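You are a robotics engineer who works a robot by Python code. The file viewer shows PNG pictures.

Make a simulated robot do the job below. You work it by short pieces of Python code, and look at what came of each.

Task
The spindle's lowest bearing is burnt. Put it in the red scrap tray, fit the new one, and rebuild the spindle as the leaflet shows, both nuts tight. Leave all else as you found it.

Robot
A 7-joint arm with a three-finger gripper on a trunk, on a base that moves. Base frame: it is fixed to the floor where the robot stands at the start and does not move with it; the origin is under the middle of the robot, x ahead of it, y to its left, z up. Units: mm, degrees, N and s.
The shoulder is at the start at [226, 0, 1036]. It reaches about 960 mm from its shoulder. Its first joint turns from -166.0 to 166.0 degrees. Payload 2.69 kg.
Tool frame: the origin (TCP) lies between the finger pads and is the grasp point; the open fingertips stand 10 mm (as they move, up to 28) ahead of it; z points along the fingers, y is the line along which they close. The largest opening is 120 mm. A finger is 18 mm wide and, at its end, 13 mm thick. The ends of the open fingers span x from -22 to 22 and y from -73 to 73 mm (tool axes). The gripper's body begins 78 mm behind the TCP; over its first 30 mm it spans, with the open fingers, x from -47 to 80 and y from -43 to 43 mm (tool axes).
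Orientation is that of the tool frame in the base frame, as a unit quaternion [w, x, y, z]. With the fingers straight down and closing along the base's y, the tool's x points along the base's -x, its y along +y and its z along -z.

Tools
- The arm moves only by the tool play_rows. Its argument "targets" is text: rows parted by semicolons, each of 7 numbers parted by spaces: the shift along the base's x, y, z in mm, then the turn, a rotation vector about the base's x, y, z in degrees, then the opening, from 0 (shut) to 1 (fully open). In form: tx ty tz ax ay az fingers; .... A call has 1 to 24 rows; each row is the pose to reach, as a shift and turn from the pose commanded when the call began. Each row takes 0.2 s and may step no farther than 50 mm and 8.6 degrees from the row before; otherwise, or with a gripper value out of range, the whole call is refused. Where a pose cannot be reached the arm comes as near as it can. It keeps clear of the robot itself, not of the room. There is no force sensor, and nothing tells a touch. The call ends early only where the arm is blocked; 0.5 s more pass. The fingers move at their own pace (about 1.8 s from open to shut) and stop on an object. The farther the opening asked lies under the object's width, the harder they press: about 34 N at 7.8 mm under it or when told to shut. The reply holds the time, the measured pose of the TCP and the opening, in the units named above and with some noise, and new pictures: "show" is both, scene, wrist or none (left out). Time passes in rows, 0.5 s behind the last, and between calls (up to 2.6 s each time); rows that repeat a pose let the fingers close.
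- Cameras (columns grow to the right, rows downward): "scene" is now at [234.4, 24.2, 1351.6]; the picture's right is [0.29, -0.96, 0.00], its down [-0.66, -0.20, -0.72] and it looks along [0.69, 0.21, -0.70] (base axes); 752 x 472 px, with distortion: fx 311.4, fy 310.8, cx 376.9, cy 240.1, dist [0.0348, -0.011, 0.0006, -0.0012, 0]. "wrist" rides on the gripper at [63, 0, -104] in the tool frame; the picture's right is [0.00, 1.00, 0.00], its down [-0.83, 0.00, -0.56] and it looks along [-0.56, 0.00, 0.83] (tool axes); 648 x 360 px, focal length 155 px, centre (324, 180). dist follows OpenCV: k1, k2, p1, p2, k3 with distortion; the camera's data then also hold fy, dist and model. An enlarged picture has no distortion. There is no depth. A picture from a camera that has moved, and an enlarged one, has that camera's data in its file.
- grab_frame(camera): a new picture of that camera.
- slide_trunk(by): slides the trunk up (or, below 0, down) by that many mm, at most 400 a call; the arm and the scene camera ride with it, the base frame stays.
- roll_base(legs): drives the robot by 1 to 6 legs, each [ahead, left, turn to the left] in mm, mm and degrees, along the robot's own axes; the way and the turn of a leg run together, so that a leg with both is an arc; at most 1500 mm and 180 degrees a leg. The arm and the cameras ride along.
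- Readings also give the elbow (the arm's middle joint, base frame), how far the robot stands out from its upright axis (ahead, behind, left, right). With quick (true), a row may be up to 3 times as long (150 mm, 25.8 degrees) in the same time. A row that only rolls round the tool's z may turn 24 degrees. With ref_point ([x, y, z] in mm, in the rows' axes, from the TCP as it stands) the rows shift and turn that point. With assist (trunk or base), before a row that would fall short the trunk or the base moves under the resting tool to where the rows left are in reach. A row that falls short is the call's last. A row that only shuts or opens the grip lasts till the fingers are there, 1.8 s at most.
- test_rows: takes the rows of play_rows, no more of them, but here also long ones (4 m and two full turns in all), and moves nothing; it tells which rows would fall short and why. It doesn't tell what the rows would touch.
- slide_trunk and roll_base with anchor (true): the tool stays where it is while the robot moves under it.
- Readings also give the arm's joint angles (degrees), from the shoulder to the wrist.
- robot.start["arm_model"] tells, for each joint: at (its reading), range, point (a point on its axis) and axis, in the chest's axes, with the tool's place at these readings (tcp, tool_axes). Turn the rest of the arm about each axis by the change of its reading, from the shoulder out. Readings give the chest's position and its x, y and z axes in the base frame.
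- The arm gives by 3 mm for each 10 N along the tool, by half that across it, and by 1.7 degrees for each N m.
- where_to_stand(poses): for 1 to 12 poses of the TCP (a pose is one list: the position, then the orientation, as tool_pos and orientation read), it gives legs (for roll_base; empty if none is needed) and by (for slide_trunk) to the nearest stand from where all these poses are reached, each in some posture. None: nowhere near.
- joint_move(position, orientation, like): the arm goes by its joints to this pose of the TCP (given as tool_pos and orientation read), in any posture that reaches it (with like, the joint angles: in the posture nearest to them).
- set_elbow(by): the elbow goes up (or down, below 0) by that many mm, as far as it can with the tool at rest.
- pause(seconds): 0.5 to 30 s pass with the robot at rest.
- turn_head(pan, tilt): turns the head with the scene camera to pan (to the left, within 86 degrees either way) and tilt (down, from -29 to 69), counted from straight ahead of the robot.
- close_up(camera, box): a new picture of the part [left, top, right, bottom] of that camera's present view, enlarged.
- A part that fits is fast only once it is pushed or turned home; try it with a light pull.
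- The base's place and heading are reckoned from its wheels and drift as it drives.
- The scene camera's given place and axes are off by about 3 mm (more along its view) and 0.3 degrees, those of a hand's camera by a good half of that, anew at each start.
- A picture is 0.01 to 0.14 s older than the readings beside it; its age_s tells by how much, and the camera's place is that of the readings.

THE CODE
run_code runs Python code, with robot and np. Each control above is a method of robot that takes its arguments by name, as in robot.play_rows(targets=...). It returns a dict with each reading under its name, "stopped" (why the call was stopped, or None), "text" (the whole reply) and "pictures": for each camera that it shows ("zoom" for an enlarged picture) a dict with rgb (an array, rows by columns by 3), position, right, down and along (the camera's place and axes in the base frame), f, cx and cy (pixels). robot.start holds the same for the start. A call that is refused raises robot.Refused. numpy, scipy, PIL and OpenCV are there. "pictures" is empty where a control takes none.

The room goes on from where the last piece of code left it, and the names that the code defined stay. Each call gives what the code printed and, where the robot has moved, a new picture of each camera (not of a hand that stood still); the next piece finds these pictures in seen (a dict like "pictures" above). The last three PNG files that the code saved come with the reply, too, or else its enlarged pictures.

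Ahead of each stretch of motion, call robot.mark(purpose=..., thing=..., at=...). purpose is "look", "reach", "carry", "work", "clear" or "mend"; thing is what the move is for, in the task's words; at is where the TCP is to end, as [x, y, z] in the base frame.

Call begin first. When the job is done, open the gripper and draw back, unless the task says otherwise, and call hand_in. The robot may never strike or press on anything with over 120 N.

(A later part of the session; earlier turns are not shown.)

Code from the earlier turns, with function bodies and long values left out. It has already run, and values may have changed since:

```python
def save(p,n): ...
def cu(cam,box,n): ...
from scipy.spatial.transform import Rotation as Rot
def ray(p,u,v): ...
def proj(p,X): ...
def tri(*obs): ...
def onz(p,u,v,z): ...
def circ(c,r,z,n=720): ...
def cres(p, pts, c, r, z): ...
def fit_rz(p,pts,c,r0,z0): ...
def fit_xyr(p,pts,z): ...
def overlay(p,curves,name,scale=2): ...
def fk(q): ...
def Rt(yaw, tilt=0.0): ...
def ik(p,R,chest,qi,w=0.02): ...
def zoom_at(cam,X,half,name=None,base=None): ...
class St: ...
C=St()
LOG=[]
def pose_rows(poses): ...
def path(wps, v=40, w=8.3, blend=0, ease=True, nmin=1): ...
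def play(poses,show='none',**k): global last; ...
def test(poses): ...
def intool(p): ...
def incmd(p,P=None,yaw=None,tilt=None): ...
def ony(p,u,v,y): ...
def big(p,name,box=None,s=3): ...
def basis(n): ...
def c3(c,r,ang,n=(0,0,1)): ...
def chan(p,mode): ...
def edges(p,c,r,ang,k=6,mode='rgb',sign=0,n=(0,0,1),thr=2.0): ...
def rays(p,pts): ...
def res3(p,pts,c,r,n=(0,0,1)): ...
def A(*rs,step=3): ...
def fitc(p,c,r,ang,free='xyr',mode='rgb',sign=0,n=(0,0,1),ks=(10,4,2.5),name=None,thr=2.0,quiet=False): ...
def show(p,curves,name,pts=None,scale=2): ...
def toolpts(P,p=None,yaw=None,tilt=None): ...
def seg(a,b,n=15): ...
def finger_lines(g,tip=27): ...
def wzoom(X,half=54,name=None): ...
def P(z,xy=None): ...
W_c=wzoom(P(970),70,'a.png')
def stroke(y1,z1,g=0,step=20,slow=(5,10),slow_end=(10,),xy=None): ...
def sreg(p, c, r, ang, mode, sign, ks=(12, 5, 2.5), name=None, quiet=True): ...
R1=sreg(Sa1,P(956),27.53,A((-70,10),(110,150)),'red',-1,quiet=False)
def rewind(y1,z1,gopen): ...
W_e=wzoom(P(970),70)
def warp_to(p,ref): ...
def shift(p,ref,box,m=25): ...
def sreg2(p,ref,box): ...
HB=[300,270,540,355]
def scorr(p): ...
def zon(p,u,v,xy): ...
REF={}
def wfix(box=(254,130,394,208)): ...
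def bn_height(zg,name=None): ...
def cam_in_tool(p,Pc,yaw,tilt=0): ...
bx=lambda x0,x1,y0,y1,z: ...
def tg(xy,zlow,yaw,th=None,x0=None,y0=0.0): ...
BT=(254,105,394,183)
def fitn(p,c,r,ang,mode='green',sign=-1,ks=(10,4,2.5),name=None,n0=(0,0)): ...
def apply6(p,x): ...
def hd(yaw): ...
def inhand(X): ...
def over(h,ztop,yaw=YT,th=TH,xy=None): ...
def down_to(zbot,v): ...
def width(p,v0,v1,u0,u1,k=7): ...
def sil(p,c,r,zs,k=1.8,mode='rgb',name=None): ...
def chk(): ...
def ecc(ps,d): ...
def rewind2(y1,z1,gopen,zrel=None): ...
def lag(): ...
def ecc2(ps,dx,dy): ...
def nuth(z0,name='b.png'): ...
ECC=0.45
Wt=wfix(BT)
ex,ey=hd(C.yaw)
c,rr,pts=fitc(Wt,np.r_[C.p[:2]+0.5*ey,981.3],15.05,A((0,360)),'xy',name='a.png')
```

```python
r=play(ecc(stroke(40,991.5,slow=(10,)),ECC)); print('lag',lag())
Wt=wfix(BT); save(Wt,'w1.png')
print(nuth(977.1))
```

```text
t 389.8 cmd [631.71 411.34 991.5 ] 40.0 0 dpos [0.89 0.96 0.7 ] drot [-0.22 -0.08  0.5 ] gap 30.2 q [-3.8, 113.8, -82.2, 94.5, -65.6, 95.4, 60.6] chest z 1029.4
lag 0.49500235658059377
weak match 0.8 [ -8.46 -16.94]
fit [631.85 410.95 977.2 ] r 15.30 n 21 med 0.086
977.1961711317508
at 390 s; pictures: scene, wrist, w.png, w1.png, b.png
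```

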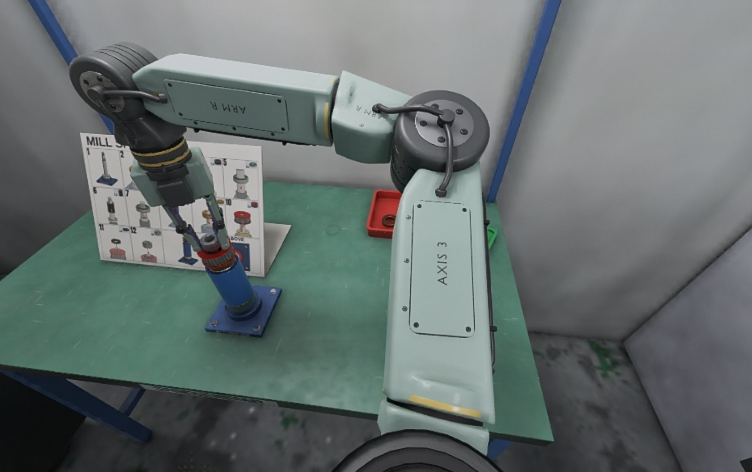

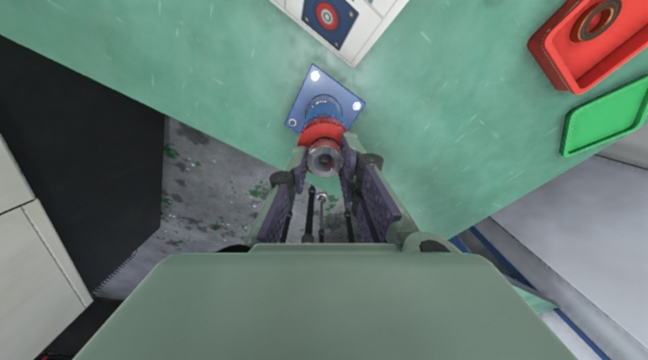

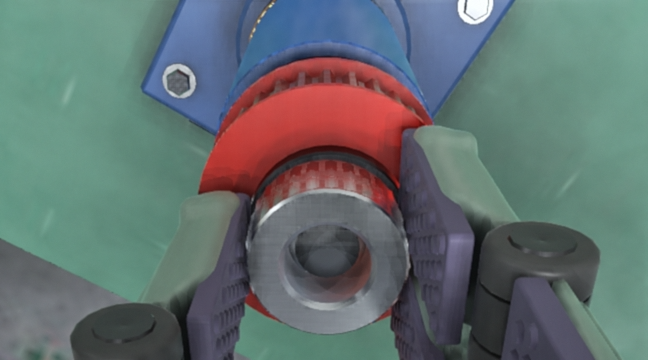

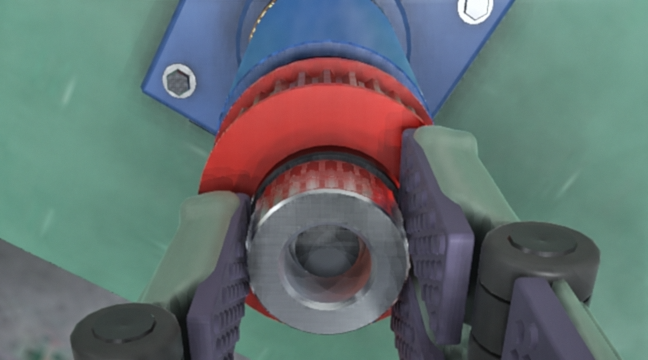

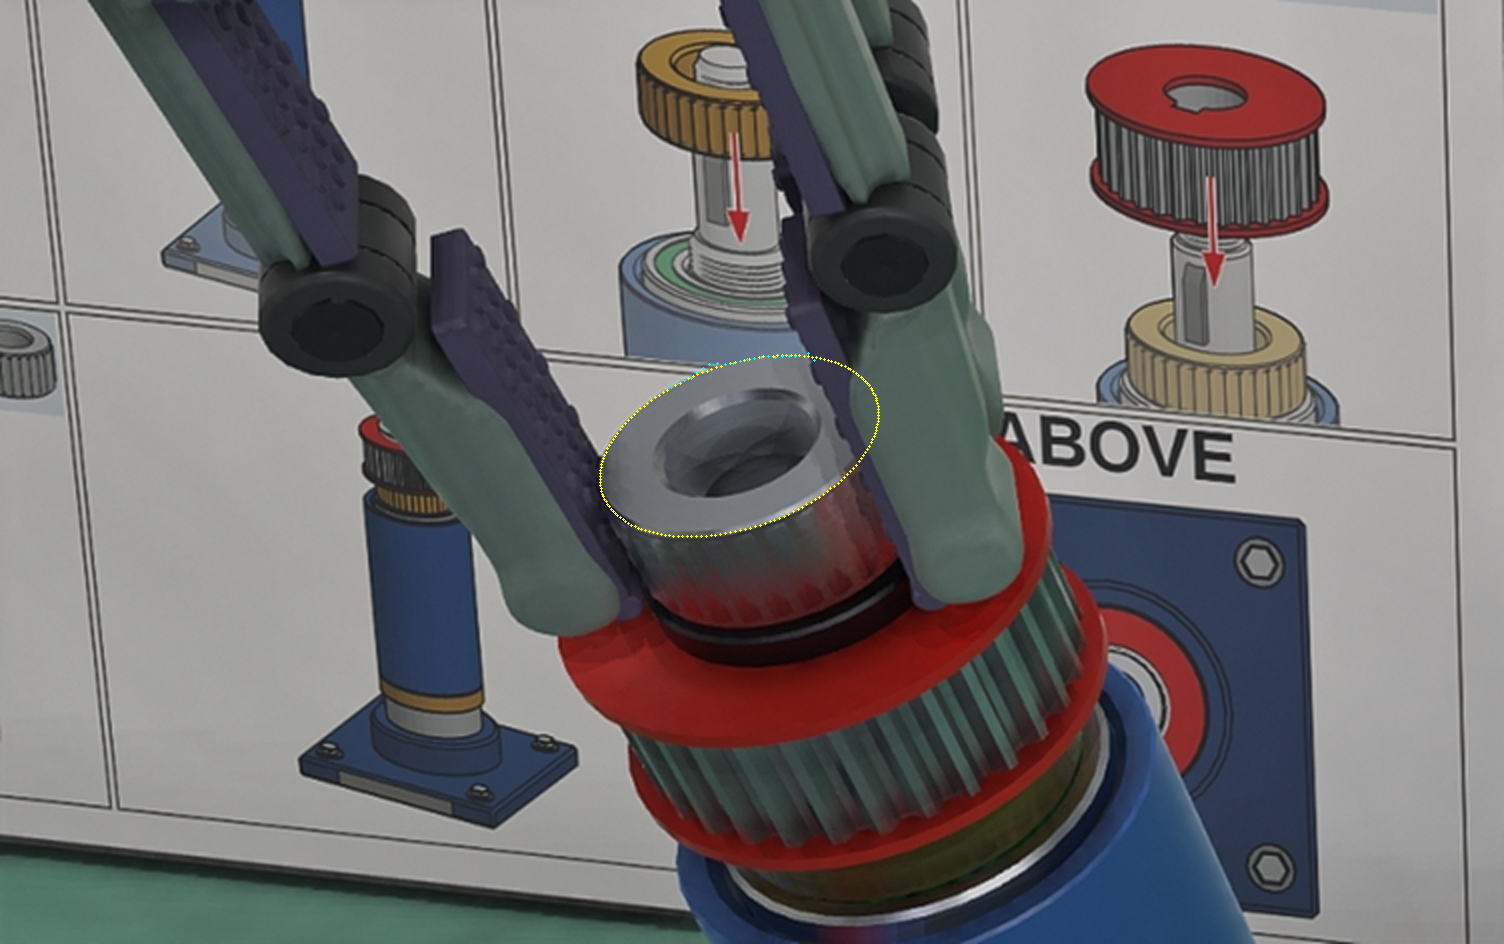

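```python
g=robot.grab_frame(camera='wrist'); print([k for k in g.keys()])
def lagn(n=8):
    out=[]
    for i in range(n):
        p=robot.grab_frame(camera='wrist')['pictures']['wrist']
        rt=np.array(p['right']); e=Rt(C.yaw,0)[:,1]
        out.append(np.degrees(np.cross(e,rt)[2]))
    return np.round(out,2)
print(lagn())
print(HB, R1['rgb'].shape)
c0=fitc(R1,P(976.5),15.3,A((-10,70)),'z',ks=(6,3),name='a.png')
Z=zoom_at('scene',[635,405,975],52); D=sreg2(Z,R1,HB)
for nm,p in (('found',R1),('now',D)):
    print(nm)
    fitc(p,P(976.5),15.3,A((170,260)),'z',ks=(5,2.5))
    fitc(p,P(976.5),9.0,A((0,360)),'z',ks=(5,2.5))
    fitc(p,P(956.5),30.0,A((170,260)),'z',ks=(5,2.5))
save(D,'b.png')
```

```text
['stopped', 'text', 'taken', 'pictures']
[0.75 0.75 0.75 0.75 0.75 0.75 0.75 0.75]
[300, 270, 540, 355] (472, 752, 3)
fit [631.85 410.95 976.63] r 15.30 n 27 med 0.103
weak match 0.8 [ -8.46 -16.94]
found
fit [631.85 410.95 976.46] r 15.30 n 30 med 0.112
fit [631.85 410.95 976.78] r 9.00 n 105 med 0.180
fit [631.85 410.95 958.03] r 30.00 n 24 med 0.063
now
fit [631.85 410.95 977.13] r 15.30 n 30 med 0.030
fit [631.85 410.95 977.63] r 9.00 n 111 med 0.155
fit [631.85 410.95 956.71] r 30.00 n 24 med 0.097
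at 390 s; pictures: a.png, b.png
```

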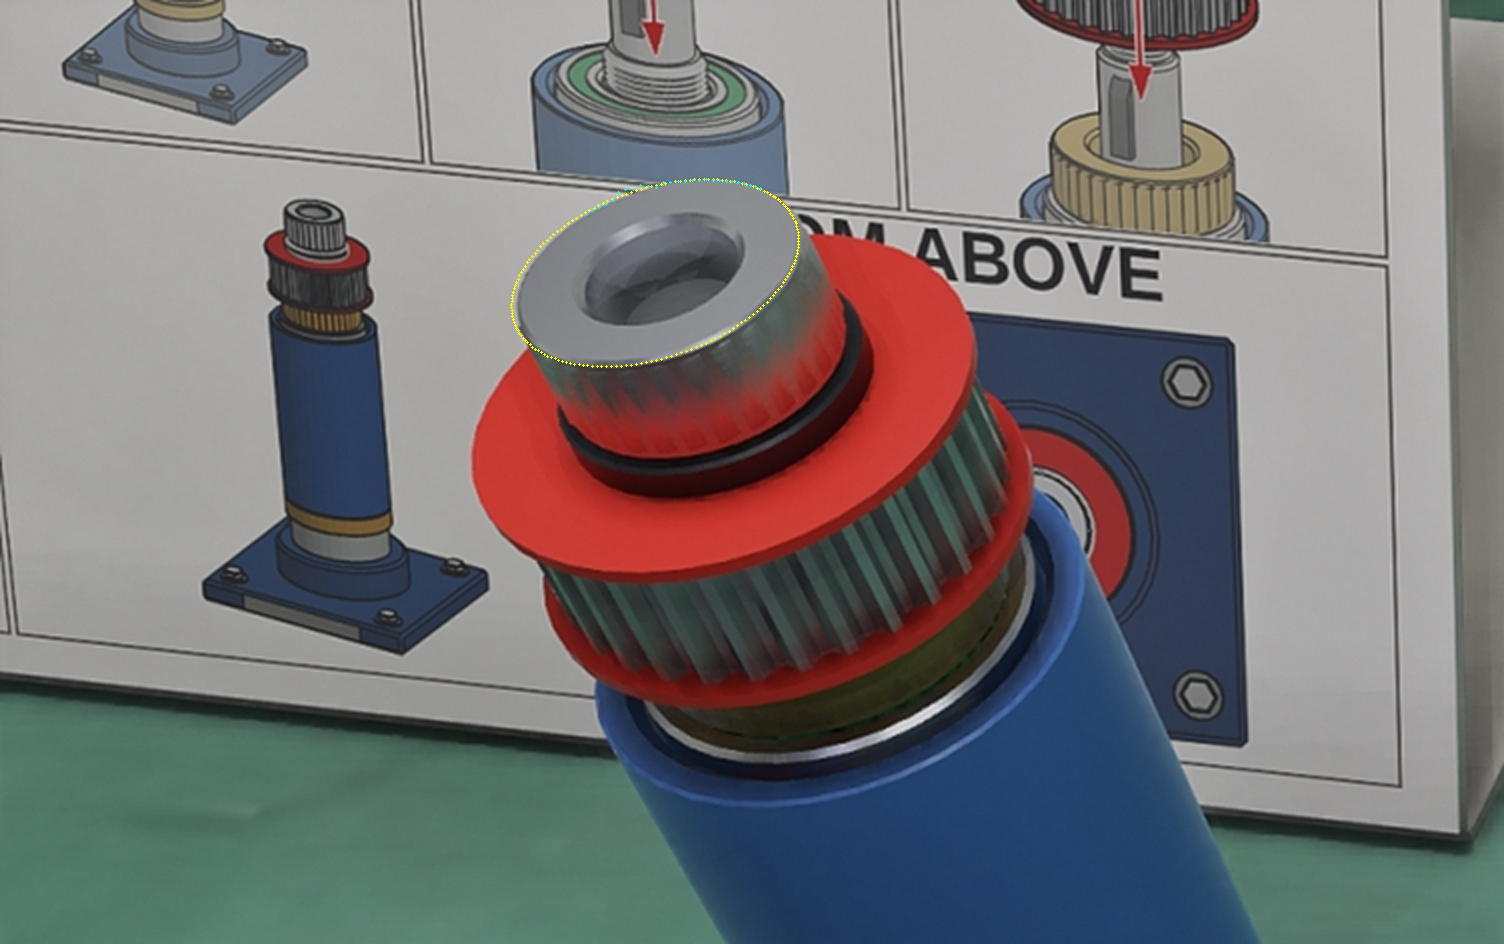

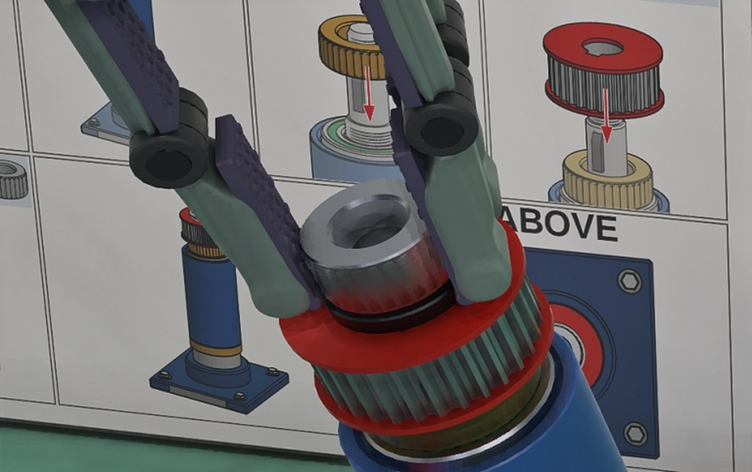

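```python
Z0=zoom_at('scene',[633,408,970],26,'z0.png')
r=play(ecc(stroke(-10,991.3,step=12,slow=(6,),slow_end=(6,)),ECC)); print('lag',lag(),lagn(1))
Wt2=wfix(BT); save(Wt2,'w2.png')
Z1=zoom_at('scene',[633,408,970],26,'z1.png')
print(nuth(977.0,None))
```

```text
t 391.4 cmd [632.08 411.44 991.3 ] -10.0 0 dpos [0.32 0.86 0.7 ] drot [0.01 0.11 0.13] gap 30.2 q [-3.8, 113.1, -81.6, 94.4, -66.0, 96.0, 111.1] chest z 1028.7
lag 0.13002810308030843 [0.46]
weak match 0.79 [-10.18 -19.98]
fit [631.85 410.95 976.26] r 15.30 n 13 med 0.210
976.2573031400168
at 391 s; pictures: scene, wrist, w.png, w2.png, z1.png
```

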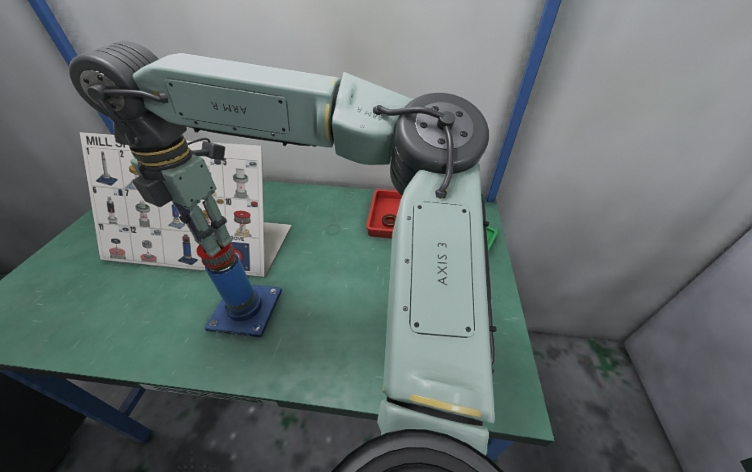

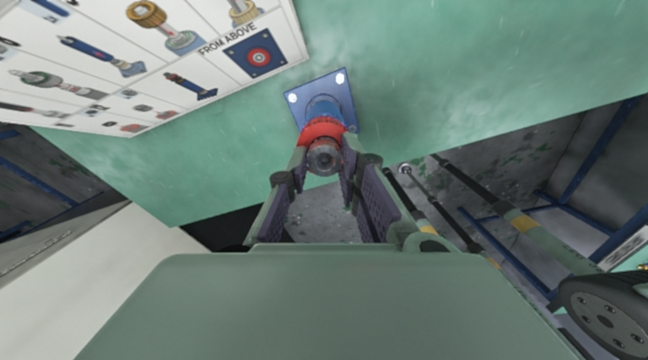

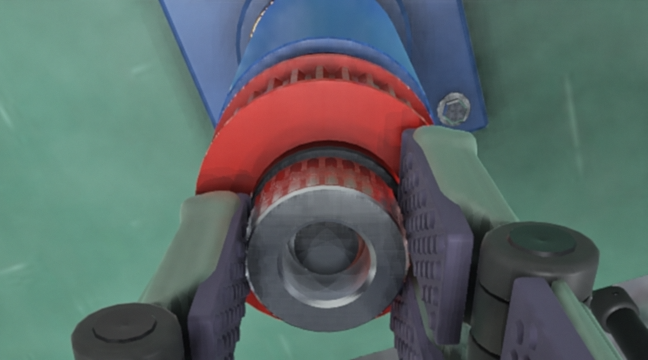

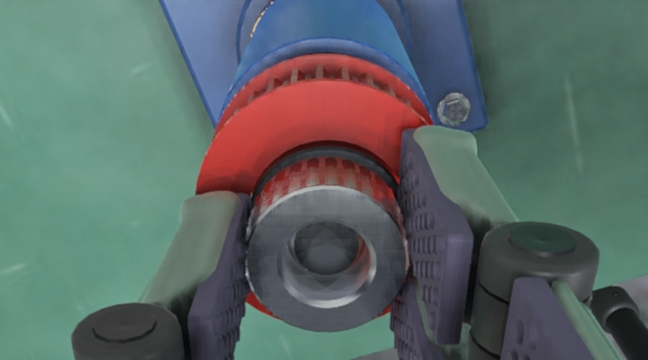

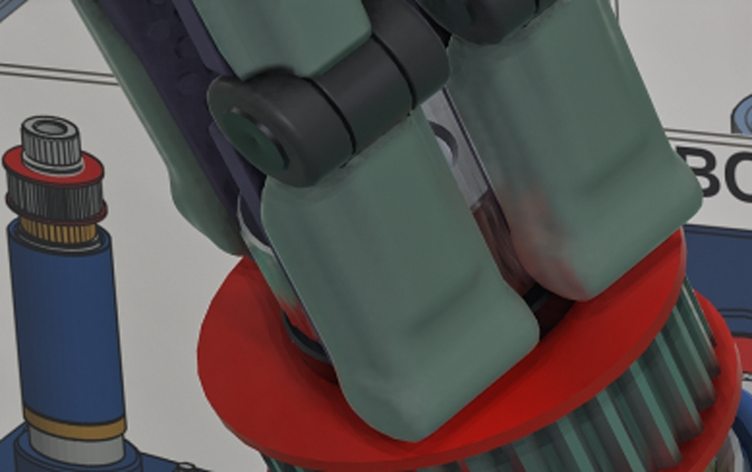

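```python
from scipy.ndimage import map_coordinates, gaussian_filter1d
from PIL import Image
def knurl(p,yaw,tcp):
    ex,ey=hd(yaw)
    c,rr,pts=fitc(p,np.r_[tcp[:2]+0.4*ey,tcp[2]-15],9.05,A((0,360)),'xy',ks=(6,3),quiet=True)
    th=np.radians(np.arange(-60,60.1,0.25)); zs=np.arange(1,15.5,0.125)
    im=np.zeros((len(zs),len(th),3))
    for i,dz in enumerate(zs):
        X=np.array([np.r_[c[:2]+15.2*(np.cos(t)*ex+np.sin(t)*ey),c[2]-dz] for t in th]); uv=proj(p,X)
        for k in range(3): im[i,:,k]=map_coordinates(p['rgb'][:,:,k].astype(float),[uv[:,1],uv[:,0]],order=1)
    return im,Rt(yaw,0).T@(c-tcp)
k1,o1=knurl(Wt,40,np.array([631.71,411.34,991.5])); k2,o2=knurl(Wt2,-10,C.p.copy()); print(o1,o2)
Image.fromarray(np.clip(np.vstack([k1,k2])*1.3,0,255).astype(np.uint8)).resize((1443,696)).save('k.png')
```

```text
[-0.48  0.59 15.  ] [ 0.02  0.78 15.  ]
at 391 s; pictures: k.png
```

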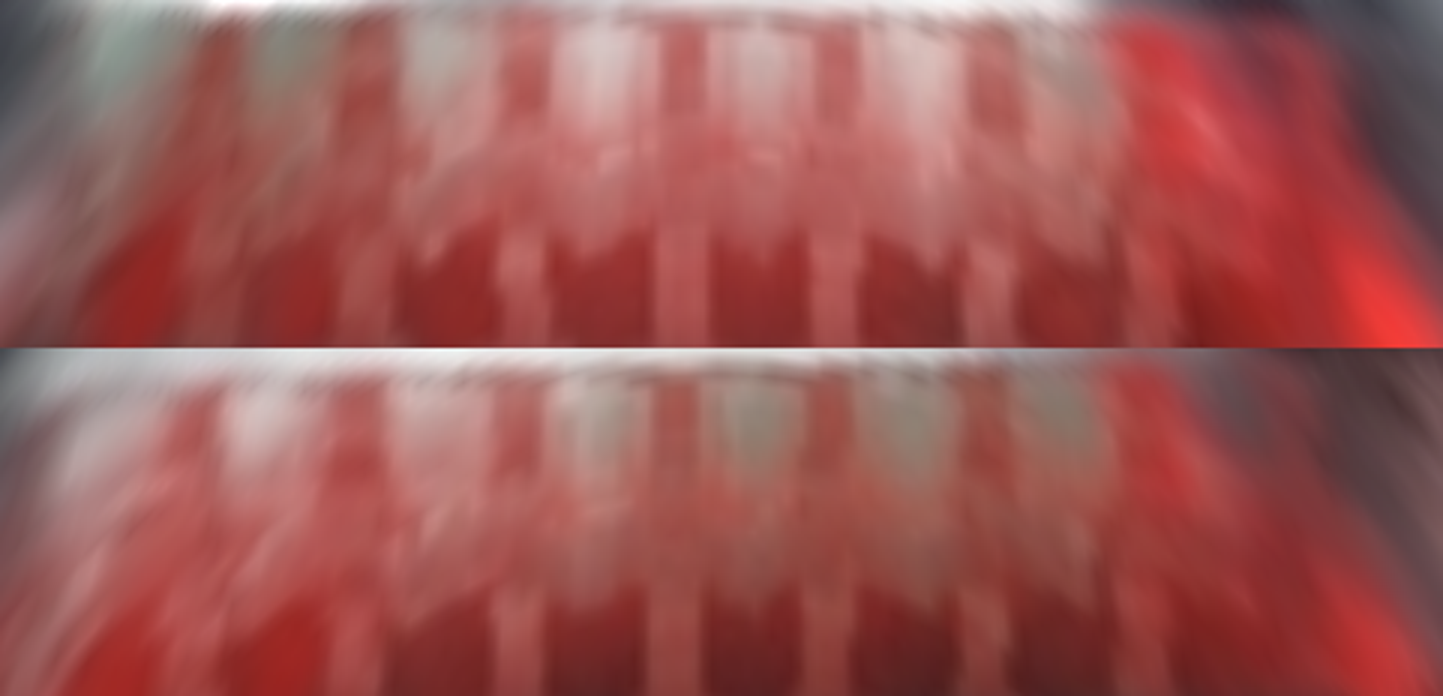

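```python
r=play(ecc(stroke(-65,991.05,step=12,slow=(6,),slow_end=(6,)),ECC)); print('lag',lag(),lagn(1))
Wt3=wfix(BT)
k3,o3=knurl(Wt3,-65,C.p.copy()); print(o3)
Image.fromarray(np.clip(np.vstack([k1,k2,k3])*1.3,0,255).astype(np.uint8)).resize((1443,900)).save('k.png')
```

```text
t 393.2 cmd [632.41 411.19 991.05] -65.0 0 dpos [ 2.19 -0.59 -0.15] drot [ 0.04 -0.16 -0.09] gap 30.2 q [-3.2, 116.4, -84.5, 94.7, -63.3, 92.9, 164.9] chest z 1029.6
lag -0.0917867292428862 [0.13]
[-0.35  0.13 15.  ]
at 393 s; pictures: scene, wrist, w.png, k.png
```

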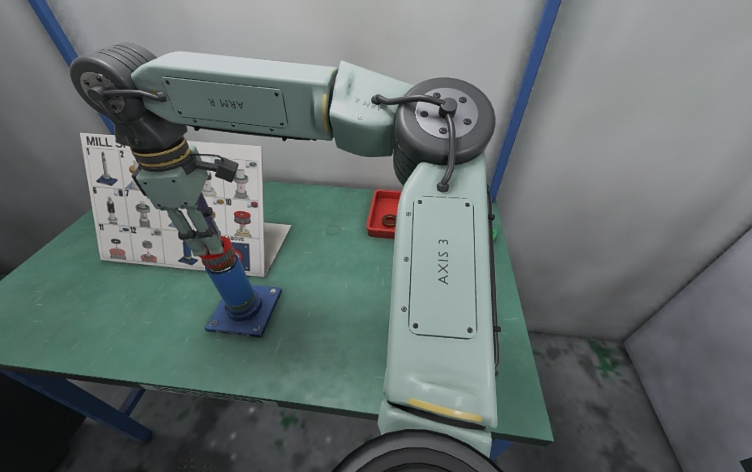

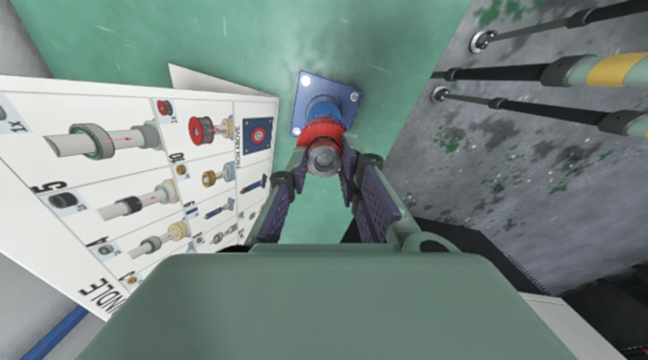

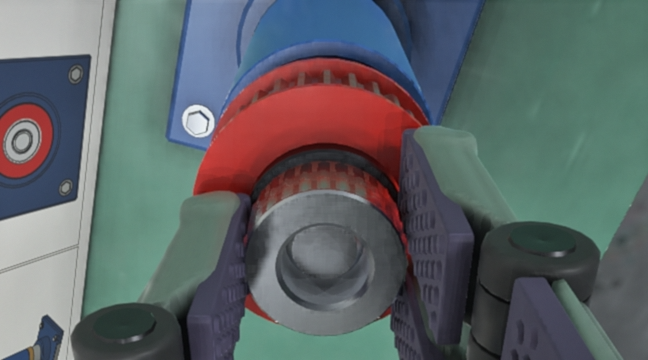

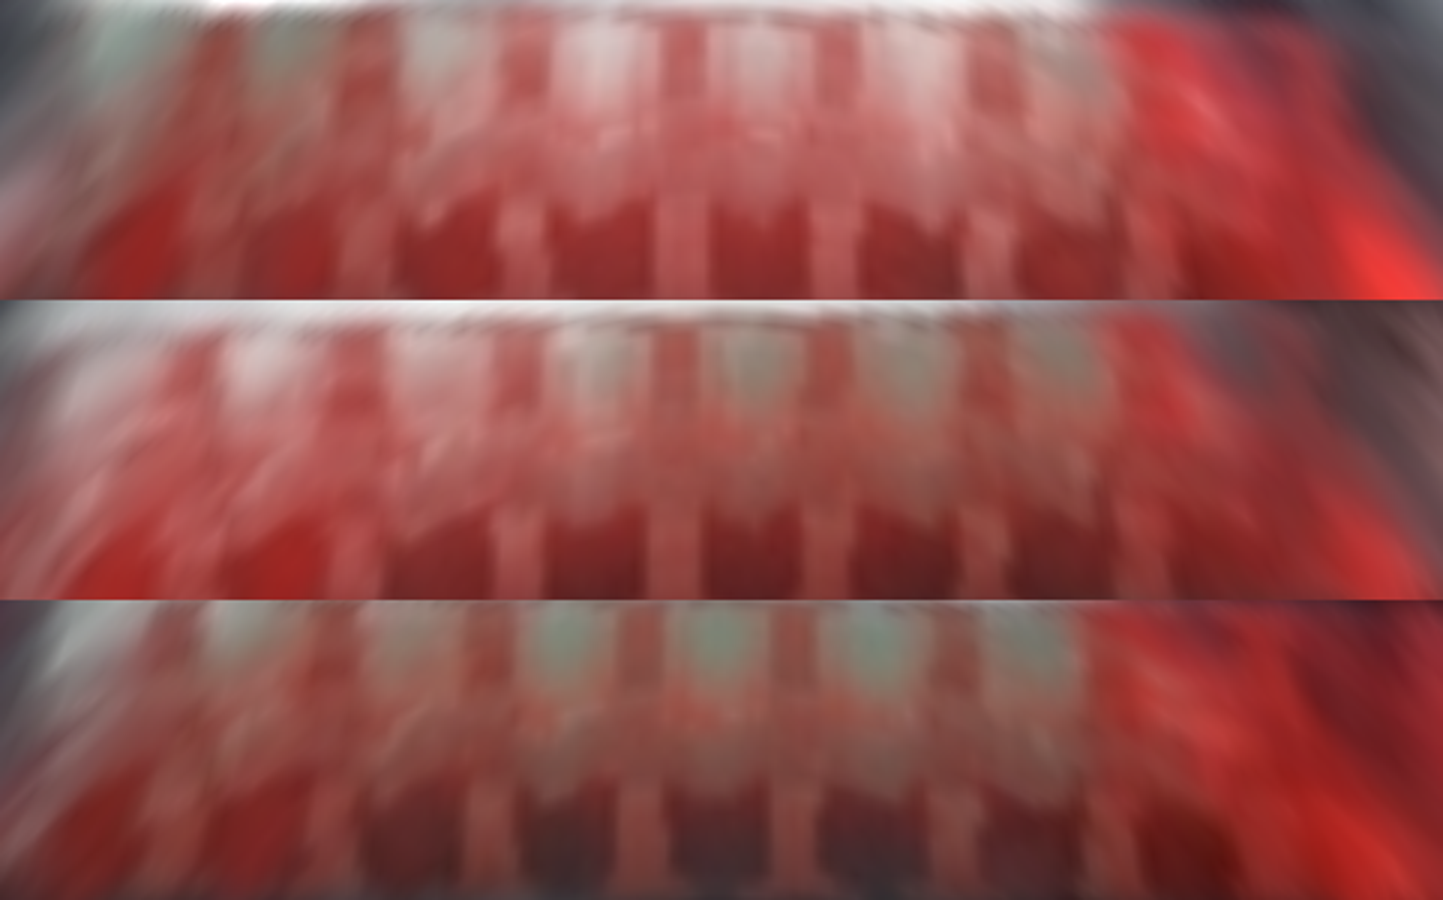

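```python
for k,v in list(globals().items()):
    if isinstance(v,dict) and 'rgb' in v and 'position' in v:
        pos=np.array(v['position'])
        if pos[2]<1200 and pos[2]>1060 and np.hypot(pos[0]-632,pos[1]-411)<90: print(k,np.round(pos,1),round(v['f']),v['rgb'].shape)
print(REF.keys() if isinstance(REF,dict) else type(REF))
for L in LOG[:16]:
    q=L['r']['orientation'];Rm=Rot.from_quat([q[1],q[2],q[3],q[0]]).as_matrix()
    print(np.round(L['p'],1),round(L['yaw'],1),L['tilt'],L['g'],np.round(Rot.from_matrix(Rm@Rt(L['yaw'],L['tilt']).T).as_rotvec(degrees=True)[2],2),L['r']['time_s'],L['r']['tool_pos'])
```

```text
Wa2 [ 671.1  351.2 1143.9] 717 (360, 648, 3)
Wz [ 671.1  351.2 1143.9] 929 (360, 648, 3)
Wc [ 667.7  351.9 1144. ] 929 (360, 648, 3)
Wk [ 671.1  351.2 1143.9] 557 (360, 648, 3)
W_a [ 667.7  351.9 1144. ] 929 (360, 648, 3)
W_b [ 661.2  355.8 1101. ] 715 (360, 648, 3)
W_c [ 658.   354.6 1095.5] 715 (360, 648, 3)
W_d [ 621.2  349.9 1097.5] 715 (360, 648, 3)
W_e [ 658.   354.6 1098.2] 715 (360, 648, 3)
W_f [ 621.2  349.9 1103. ] 715 (360, 648, 3)
W_g [ 621.2  349.9 1105. ] 929 (360, 648, 3)
W_h [ 611.2  468.5 1104.3] 715 (360, 648, 3)
Wp [ 611.2  468.5 1104.3] 836 (360, 648, 3)
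Wpu [ 582.1  447.3 1063. ] 715 (360, 648, 3)
Wl [ 582.1  447.3 1116. ] 715 (360, 648, 3)
Wx [ 582.1  447.3 1060.8] 715 (360, 648, 3)
Wt [ 679.   450.8 1095.5] 715 (360, 648, 3)
Wt2 [ 692.7  400.5 1095.3] 715 (360, 648, 3)
Wa_ [ 582.2  446.7 1109.3] 715 (360, 648, 3)
W_ [ 582.2  446.1 1064. ] 715 (360, 648, 3)
Wb_ [ 582.2  446.7 1109.3] 715 (360, 648, 3)
Wt3 [ 658.3  355.3 1095. ] 715 (360, 648, 3)
dict_keys(['pulley', 'pulley_up', 'pulley_scene', 'pulley_down', 'bnut0', 'bnut', 'bnut_down', 'housing', 'housing_up', 'housing_scene', 'housing_down', 'b7', 'b7_down', 'long', 'long_held', 'long_down', 'b5', 'b5_up', 'b5_scene', 'short', 'short_cmd', 'short_up', 'short_up_cmd', 'short_held', 'short_down', 'b3', 'b3_cmd', 'b3_up', 'b3_up_cmd'])
[ 632.5  402.5 1040. ] -55.0 0.0 52.0 -0.28 6.8 [633.9, 403.1, 1040.4]
[632.5 410.3 997. ] -62.0 0.0 44.0 0.15 8.3 [634.6, 410.8, 996.3]
[632.1 410.5 991.5] -65 0 0 0.07 9.7 [633.0, 411.6, 990.3]
[632.1 410.5 993.5] 260.0 0 0 0.02 13.7 [633.1, 410.9, 993.0]
[632.1 410.5 994.2] -65 0 0 -0.25 18.5 [633.2, 410.9, 994.0]
[632.1 410.5 999. ] 260 0 0 -0.23 22.5 [633.4, 410.4, 996.1]
[632.1 410.5 996. ] -65 0 0 -0.09 27.5 [634.9, 410.9, 996.5]
[ 632.1  410.5 1001. ] 260 0 0 -0.14 31.5 [632.9, 410.1, 998.3]
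[632.1 410.5 995.6] -65 0 0 -0.09 36.5 [634.7, 411.2, 995.3]
[ 632.1  410.5 1000. ] 260 0 0 0.18 40.6 [634.2, 410.2, 997.9]
[632.1 410.5 996.9] -65 0 0 -0.09 45.4 [634.4, 410.7, 997.5]
[ 632.1  410.5 1000.3] 110.0 0 0 0.04 48.0 [634.3, 410.6, 999.1]
[620. 262. 798.] 144.0 0.0 0.0 -0.11 50.7 [622.9, 261.6, 798.0]
[620. 262. 787.] 144 0 0 -0.11 51.7 [622.1, 262.6, 788.2]
[620. 262. 791.] 144 0 44 -0.11 52.5 [622.0, 262.4, 791.2]
[631.8 410.9 959. ] 144.0 0.0 70.0 -0.0 55.7 [632.8, 411.7, 958.2]
at 393 s; pictures: none, as the robot has not moved
```

```python
print([(k,W_c[k],Wt3[k]) for k in ('f','cx','cy')])
def meas(p,yaw,nm=None):
    a0=yaw
    cp,rp,_=fitc(p,P(956.2),30.0,A((a0-50,a0+50)),'xyr',ks=(10,4,2.5),quiet=True)
    return cp,rp
im=np.hstack([W_c['rgb'][:,170:480],Wt3['rgb'][:,170:480],W_e['rgb'][:,170:480]])
Image.fromarray(im).resize((im.shape[1]*2,im.shape[0]*2),Image.LANCZOS).save('cmp.png')
```

```text
[('f', 714.7, 714.7), ('cx', 324.0, 324.0), ('cy', 276.9, 346.2)]
at 393 s; pictures: cmp.png
```

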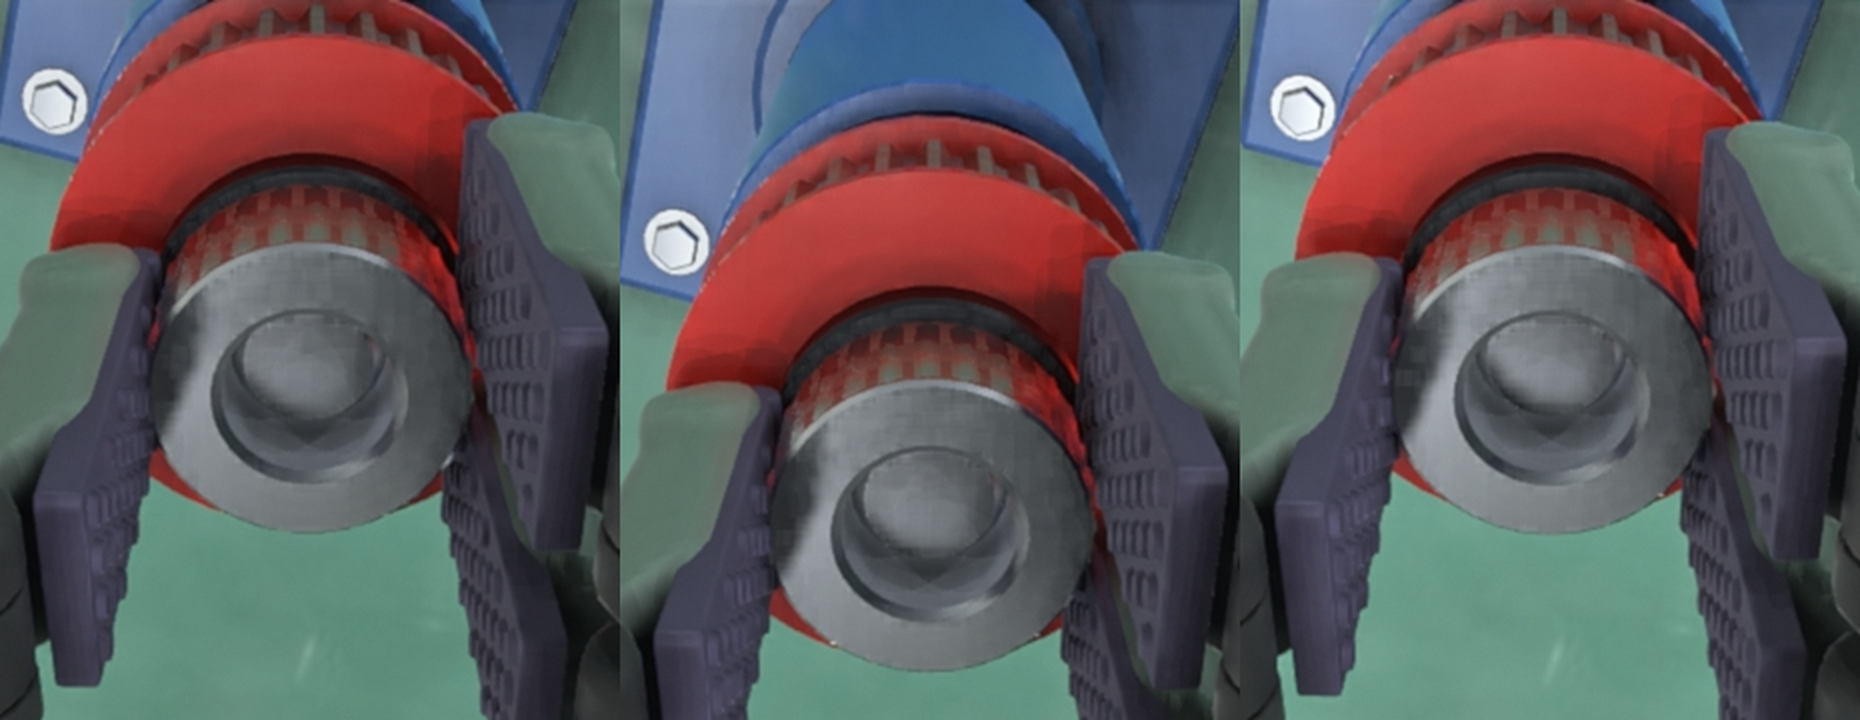

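```python
def rel(p,yaw,tcp,nm):
    ex,ey=hd(yaw)
    cb,rb,_=fitc(p,np.r_[tcp[:2]+0.3*ey,976.3],9.05,A((yaw+95,yaw+265)),'xy',ks=(6,3),quiet=True)
    co,ro,_=fitc(p,np.r_[tcp[:2]+0.3*ey,976.3],15.05,A((yaw+110,yaw+250)),'xy',ks=(6,3),quiet=True)
    cs,rs,pts=fitc(p,np.r_[cb[:2],968.7],7.0,A((yaw+110,yaw+250)),'xy',ks=(8,4,2.5),quiet=True,name=nm)
    cp,rp,_=fitc(p,np.r_[cb[:2],956.5],30.0,A((yaw-45,yaw+45)),'xy',ks=(10,4,2.5),quiet=True)
    f=lambda c:np.round([(c[:2]-cs[:2])@ex,(c[:2]-cs[:2])@ey],2)
    print('bore',f(cb),'outer',f(co),'pulley',f(cp),'shaft',np.round(cs,2))
rel(W_c,-65,np.array([632.1,410.5]),'a.png')
rel(W_e,-65,np.array([632.1,410.5]),None)
rel(Wt3,-65,np.array([632.1,410.5]),'b.png')
rel(Wt2,-10,np.array([632.1,411.]),None)
rel(Wt,40,np.array([632.1,411.]),None)
```

```text
bore [-1.85 -0.75] outer [-1.63 -0.71] pulley [-1.41 -0.92] shaft [631.7  409.13 968.7 ]
bore [-1.71 -1.43] outer [-2.68 -0.77] pulley [-3.45 -1.66] shaft [631.58 408.77 968.7 ]
bore [-1.92 -0.77] outer [-1.7  -0.72] pulley [-3.46 -0.35] shaft [632.09 409.49 968.7 ]
bore [-1.18 -0.03] outer [-0.8 -0.3] pulley [-2.67 -0.18] shaft [633.24 410.54 968.7 ]
bore [0.23 1.07] outer [-0.57  0.35] pulley [1.9  0.38] shaft [632.49 411.45 968.7 ]
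at 393 s; pictures: a.png, b.png
```

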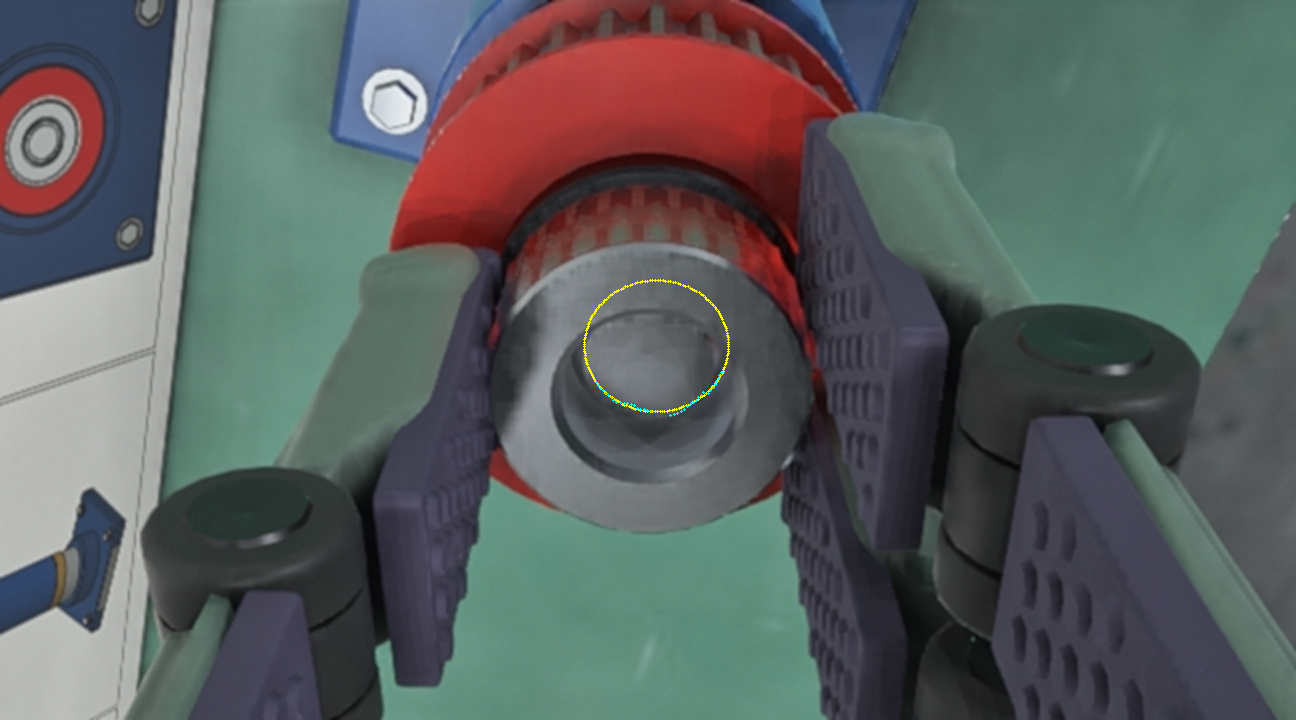

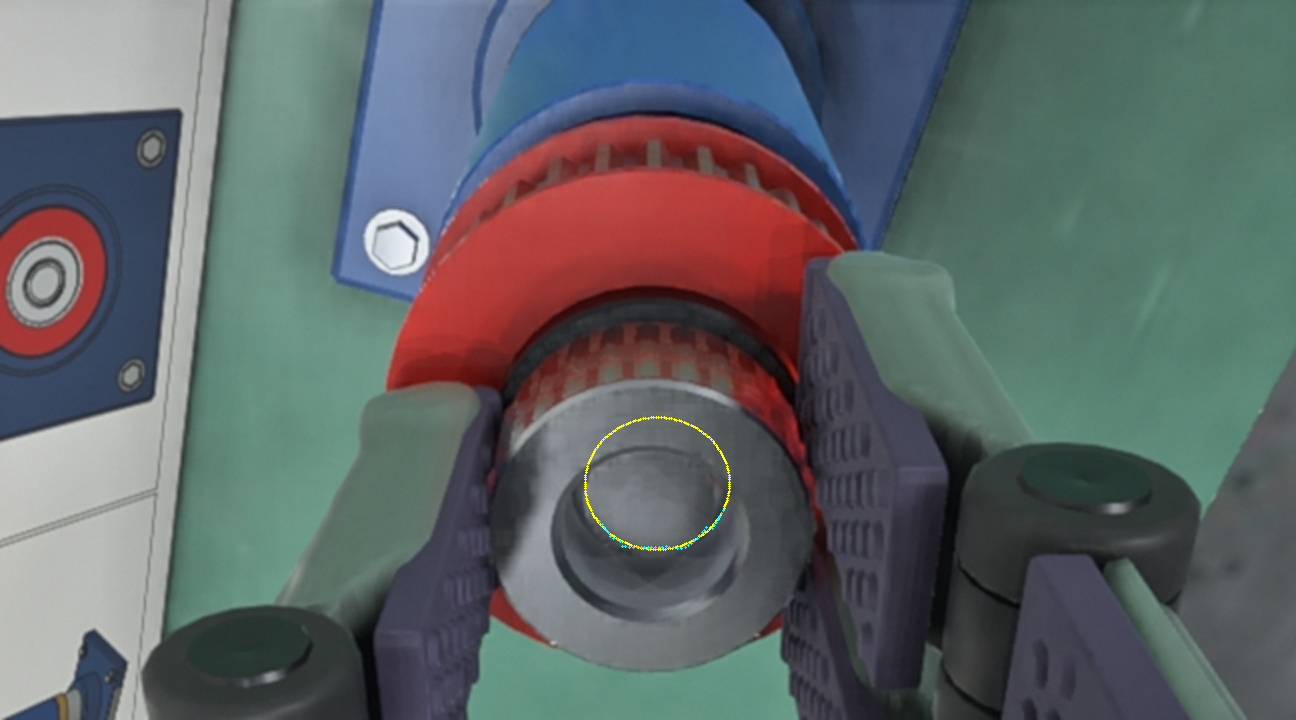

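```python
r=play(rewind2(90,991.0,41)); print('lag',lag(),lagn(1))
Wq0=wfix(BT)
def knurl2(p,yaw,tcp):
    ex,ey=hd(yaw)
    c,rr,pts=fitc(p,np.r_[tcp[:2]+0.4*ey,tcp[2]-15],15.05,A((0,360)),'xy',ks=(6,3),quiet=True)
    th=np.radians(np.arange(-60,60.1,0.25)); zs=np.arange(1,15.5,0.125)
    im=np.zeros((len(zs),len(th),3))
    for i,dz in enumerate(zs):
        X=np.array([np.r_[c[:2]+15.2*(np.cos(t)*ex+np.sin(t)*ey),c[2]-dz] for t in th]); uv=proj(p,X)
        for k in range(3): im[i,:,k]=map_coordinates(p['rgb'][:,:,k].astype(float),[uv[:,1],uv[:,0]],order=1)
    sig=im[20:45,:,1].mean(0); sig=sig-gaussian_filter1d(sig,30); m=np.abs(np.degrees(th))<32
    ph=np.degrees(np.angle((sig[m]*np.exp(1j*28*th[m])).sum()))/28
    print('inhand',np.round(Rt(yaw,0).T@(c-tcp),2),'phase in hand %.2f'%ph,'abs %.2f'%((yaw-ph)%(360/28)))
    return im
ka=knurl2(Wt,40,np.array([631.71,411.34,991.5])); kb=knurl2(Wt2,-10,np.array([632.08,411.44,991.3])); kc=knurl2(Wt3,-65,np.array([632.41,411.19,991.05]))
kq0=knurl2(Wq0,90,C.p.copy())
print(nuth(976.8))
```

```text
t 396.3 cmd [631.55 411.   991.  ] 90 0 dpos [ 2.75 -0.1  -0.1 ] drot [-0.08 -0.24  0.16] gap 30.2 q [-5.0, 106.9, -76.2, 94.8, -71.8, 101.7, 13.5] chest z 1029.9
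lag 0.1620810347471251 [0.47]
inhand [ 0.22  0.84 15.  ] phase in hand 2.46 abs 11.82
inhand [ 0.58  0.43 15.  ] phase in hand 3.99 abs 11.72
inhand [-0.21  0.22 15.  ] phase in hand -0.25 abs 12.39
inhand [-0.31  0.34 15.  ] phase in hand 0.46 abs 12.40
weak match 0.82 [ -9.34 -16.32]
fit [631.85 410.95 977.22] r 15.30 n 24 med 0.055
977.217898874242
at 396 s; pictures: scene, wrist, w.png, b.png
```

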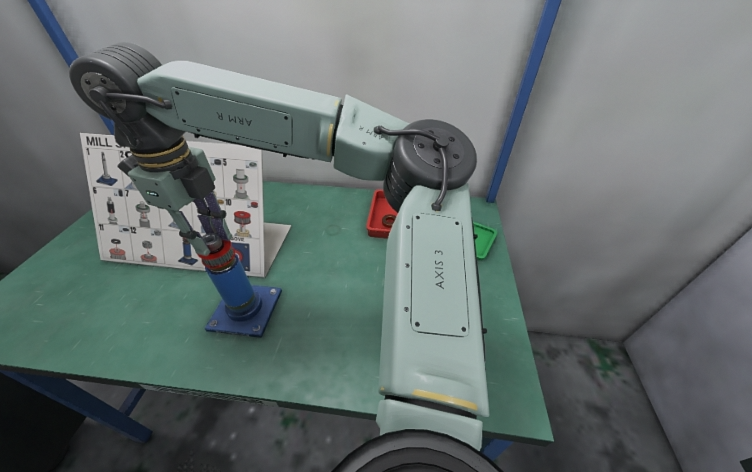

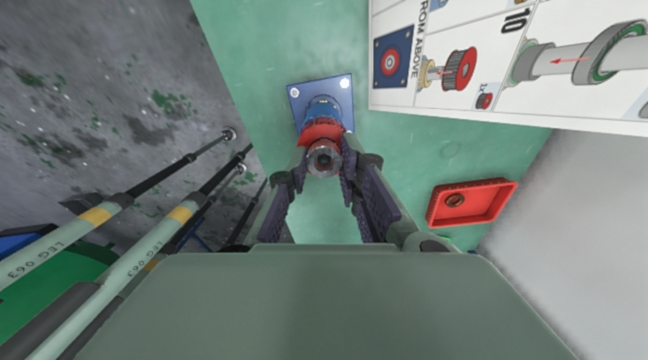

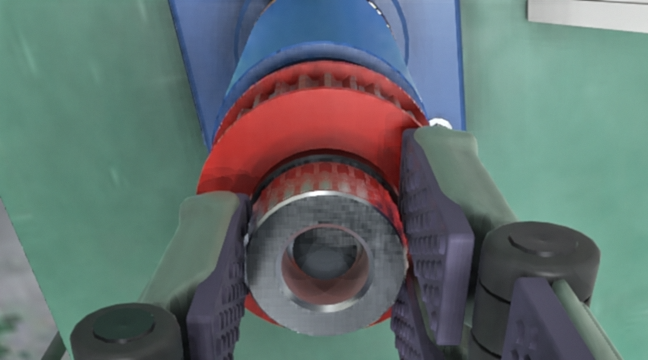

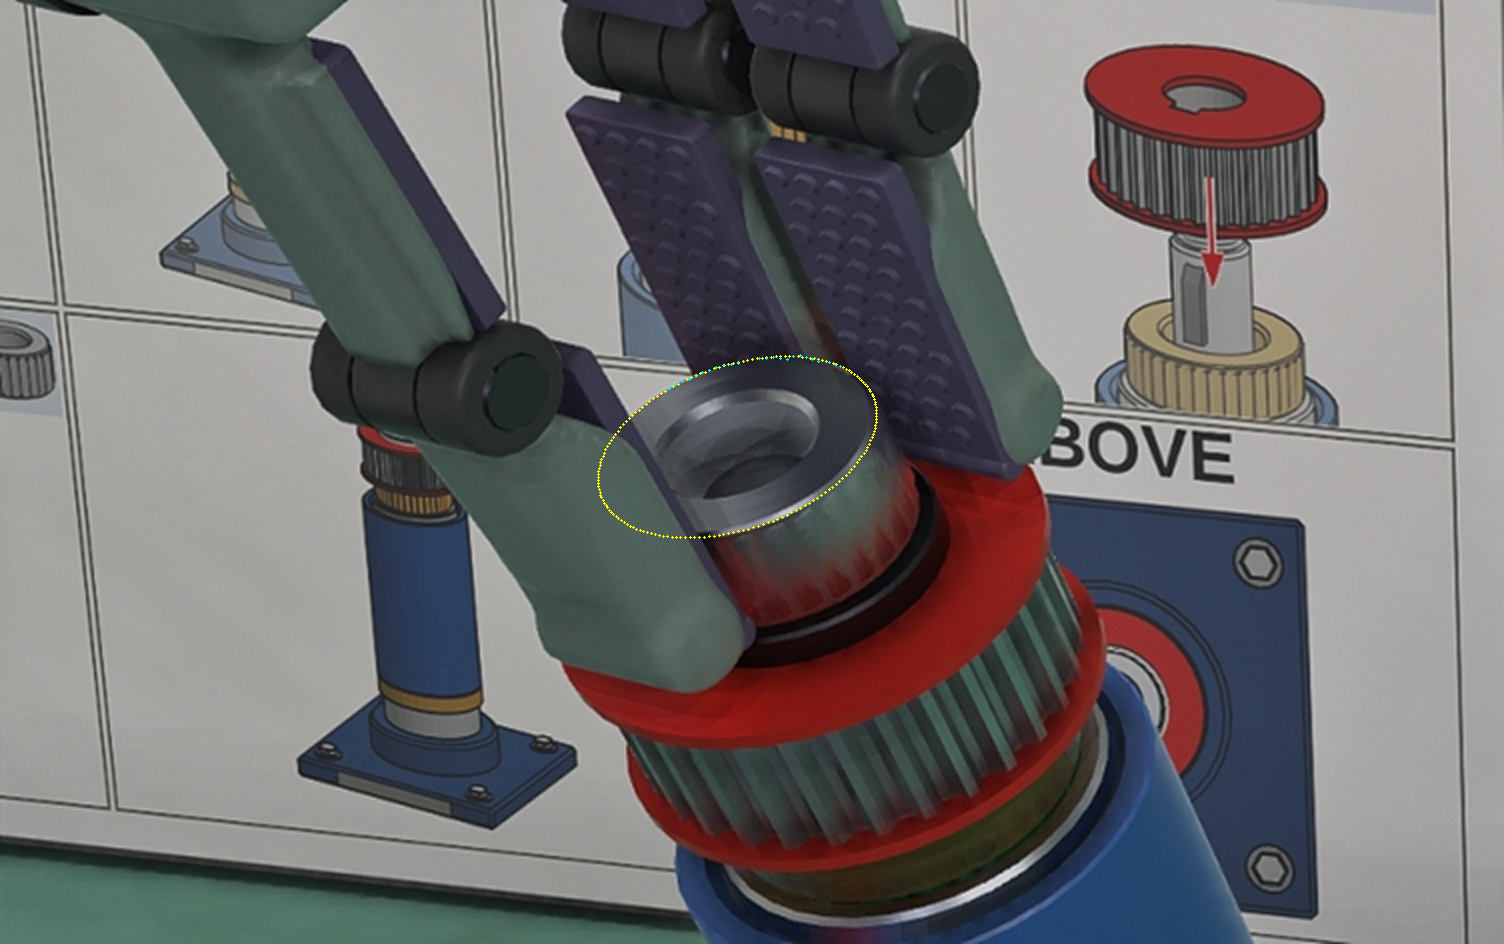

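```python
r=play(ecc(stroke(58,990.7,step=8,slow=(4,),slow_end=(4,)),ECC)); print('lag',lag(),lagn(1))
Wq1=wfix(BT); kq1=knurl2(Wq1,58,C.p.copy())
print(nuth(977.0))
```

```text
t 397.6 cmd [631.62 411.24 990.7 ] 58.0 0 dpos [ 3.48 -0.44  0.8 ] drot [-0.03 -0.41  0.82] gap 30.2 q [-4.4, 110.2, -79.1, 94.7, -69.0, 98.6, 43.6] chest z 1029.9
lag 0.821635692310903 [1.22]
inhand [-0.67  0.33 15.  ] phase in hand -5.25 abs 11.82
weak match 0.8 [ -9.71 -15.99]
fit [631.85 410.95 977.29] r 15.30 n 27 med 0.093
977.2859573131709
at 398 s; pictures: scene, wrist, w.png, b.png
```

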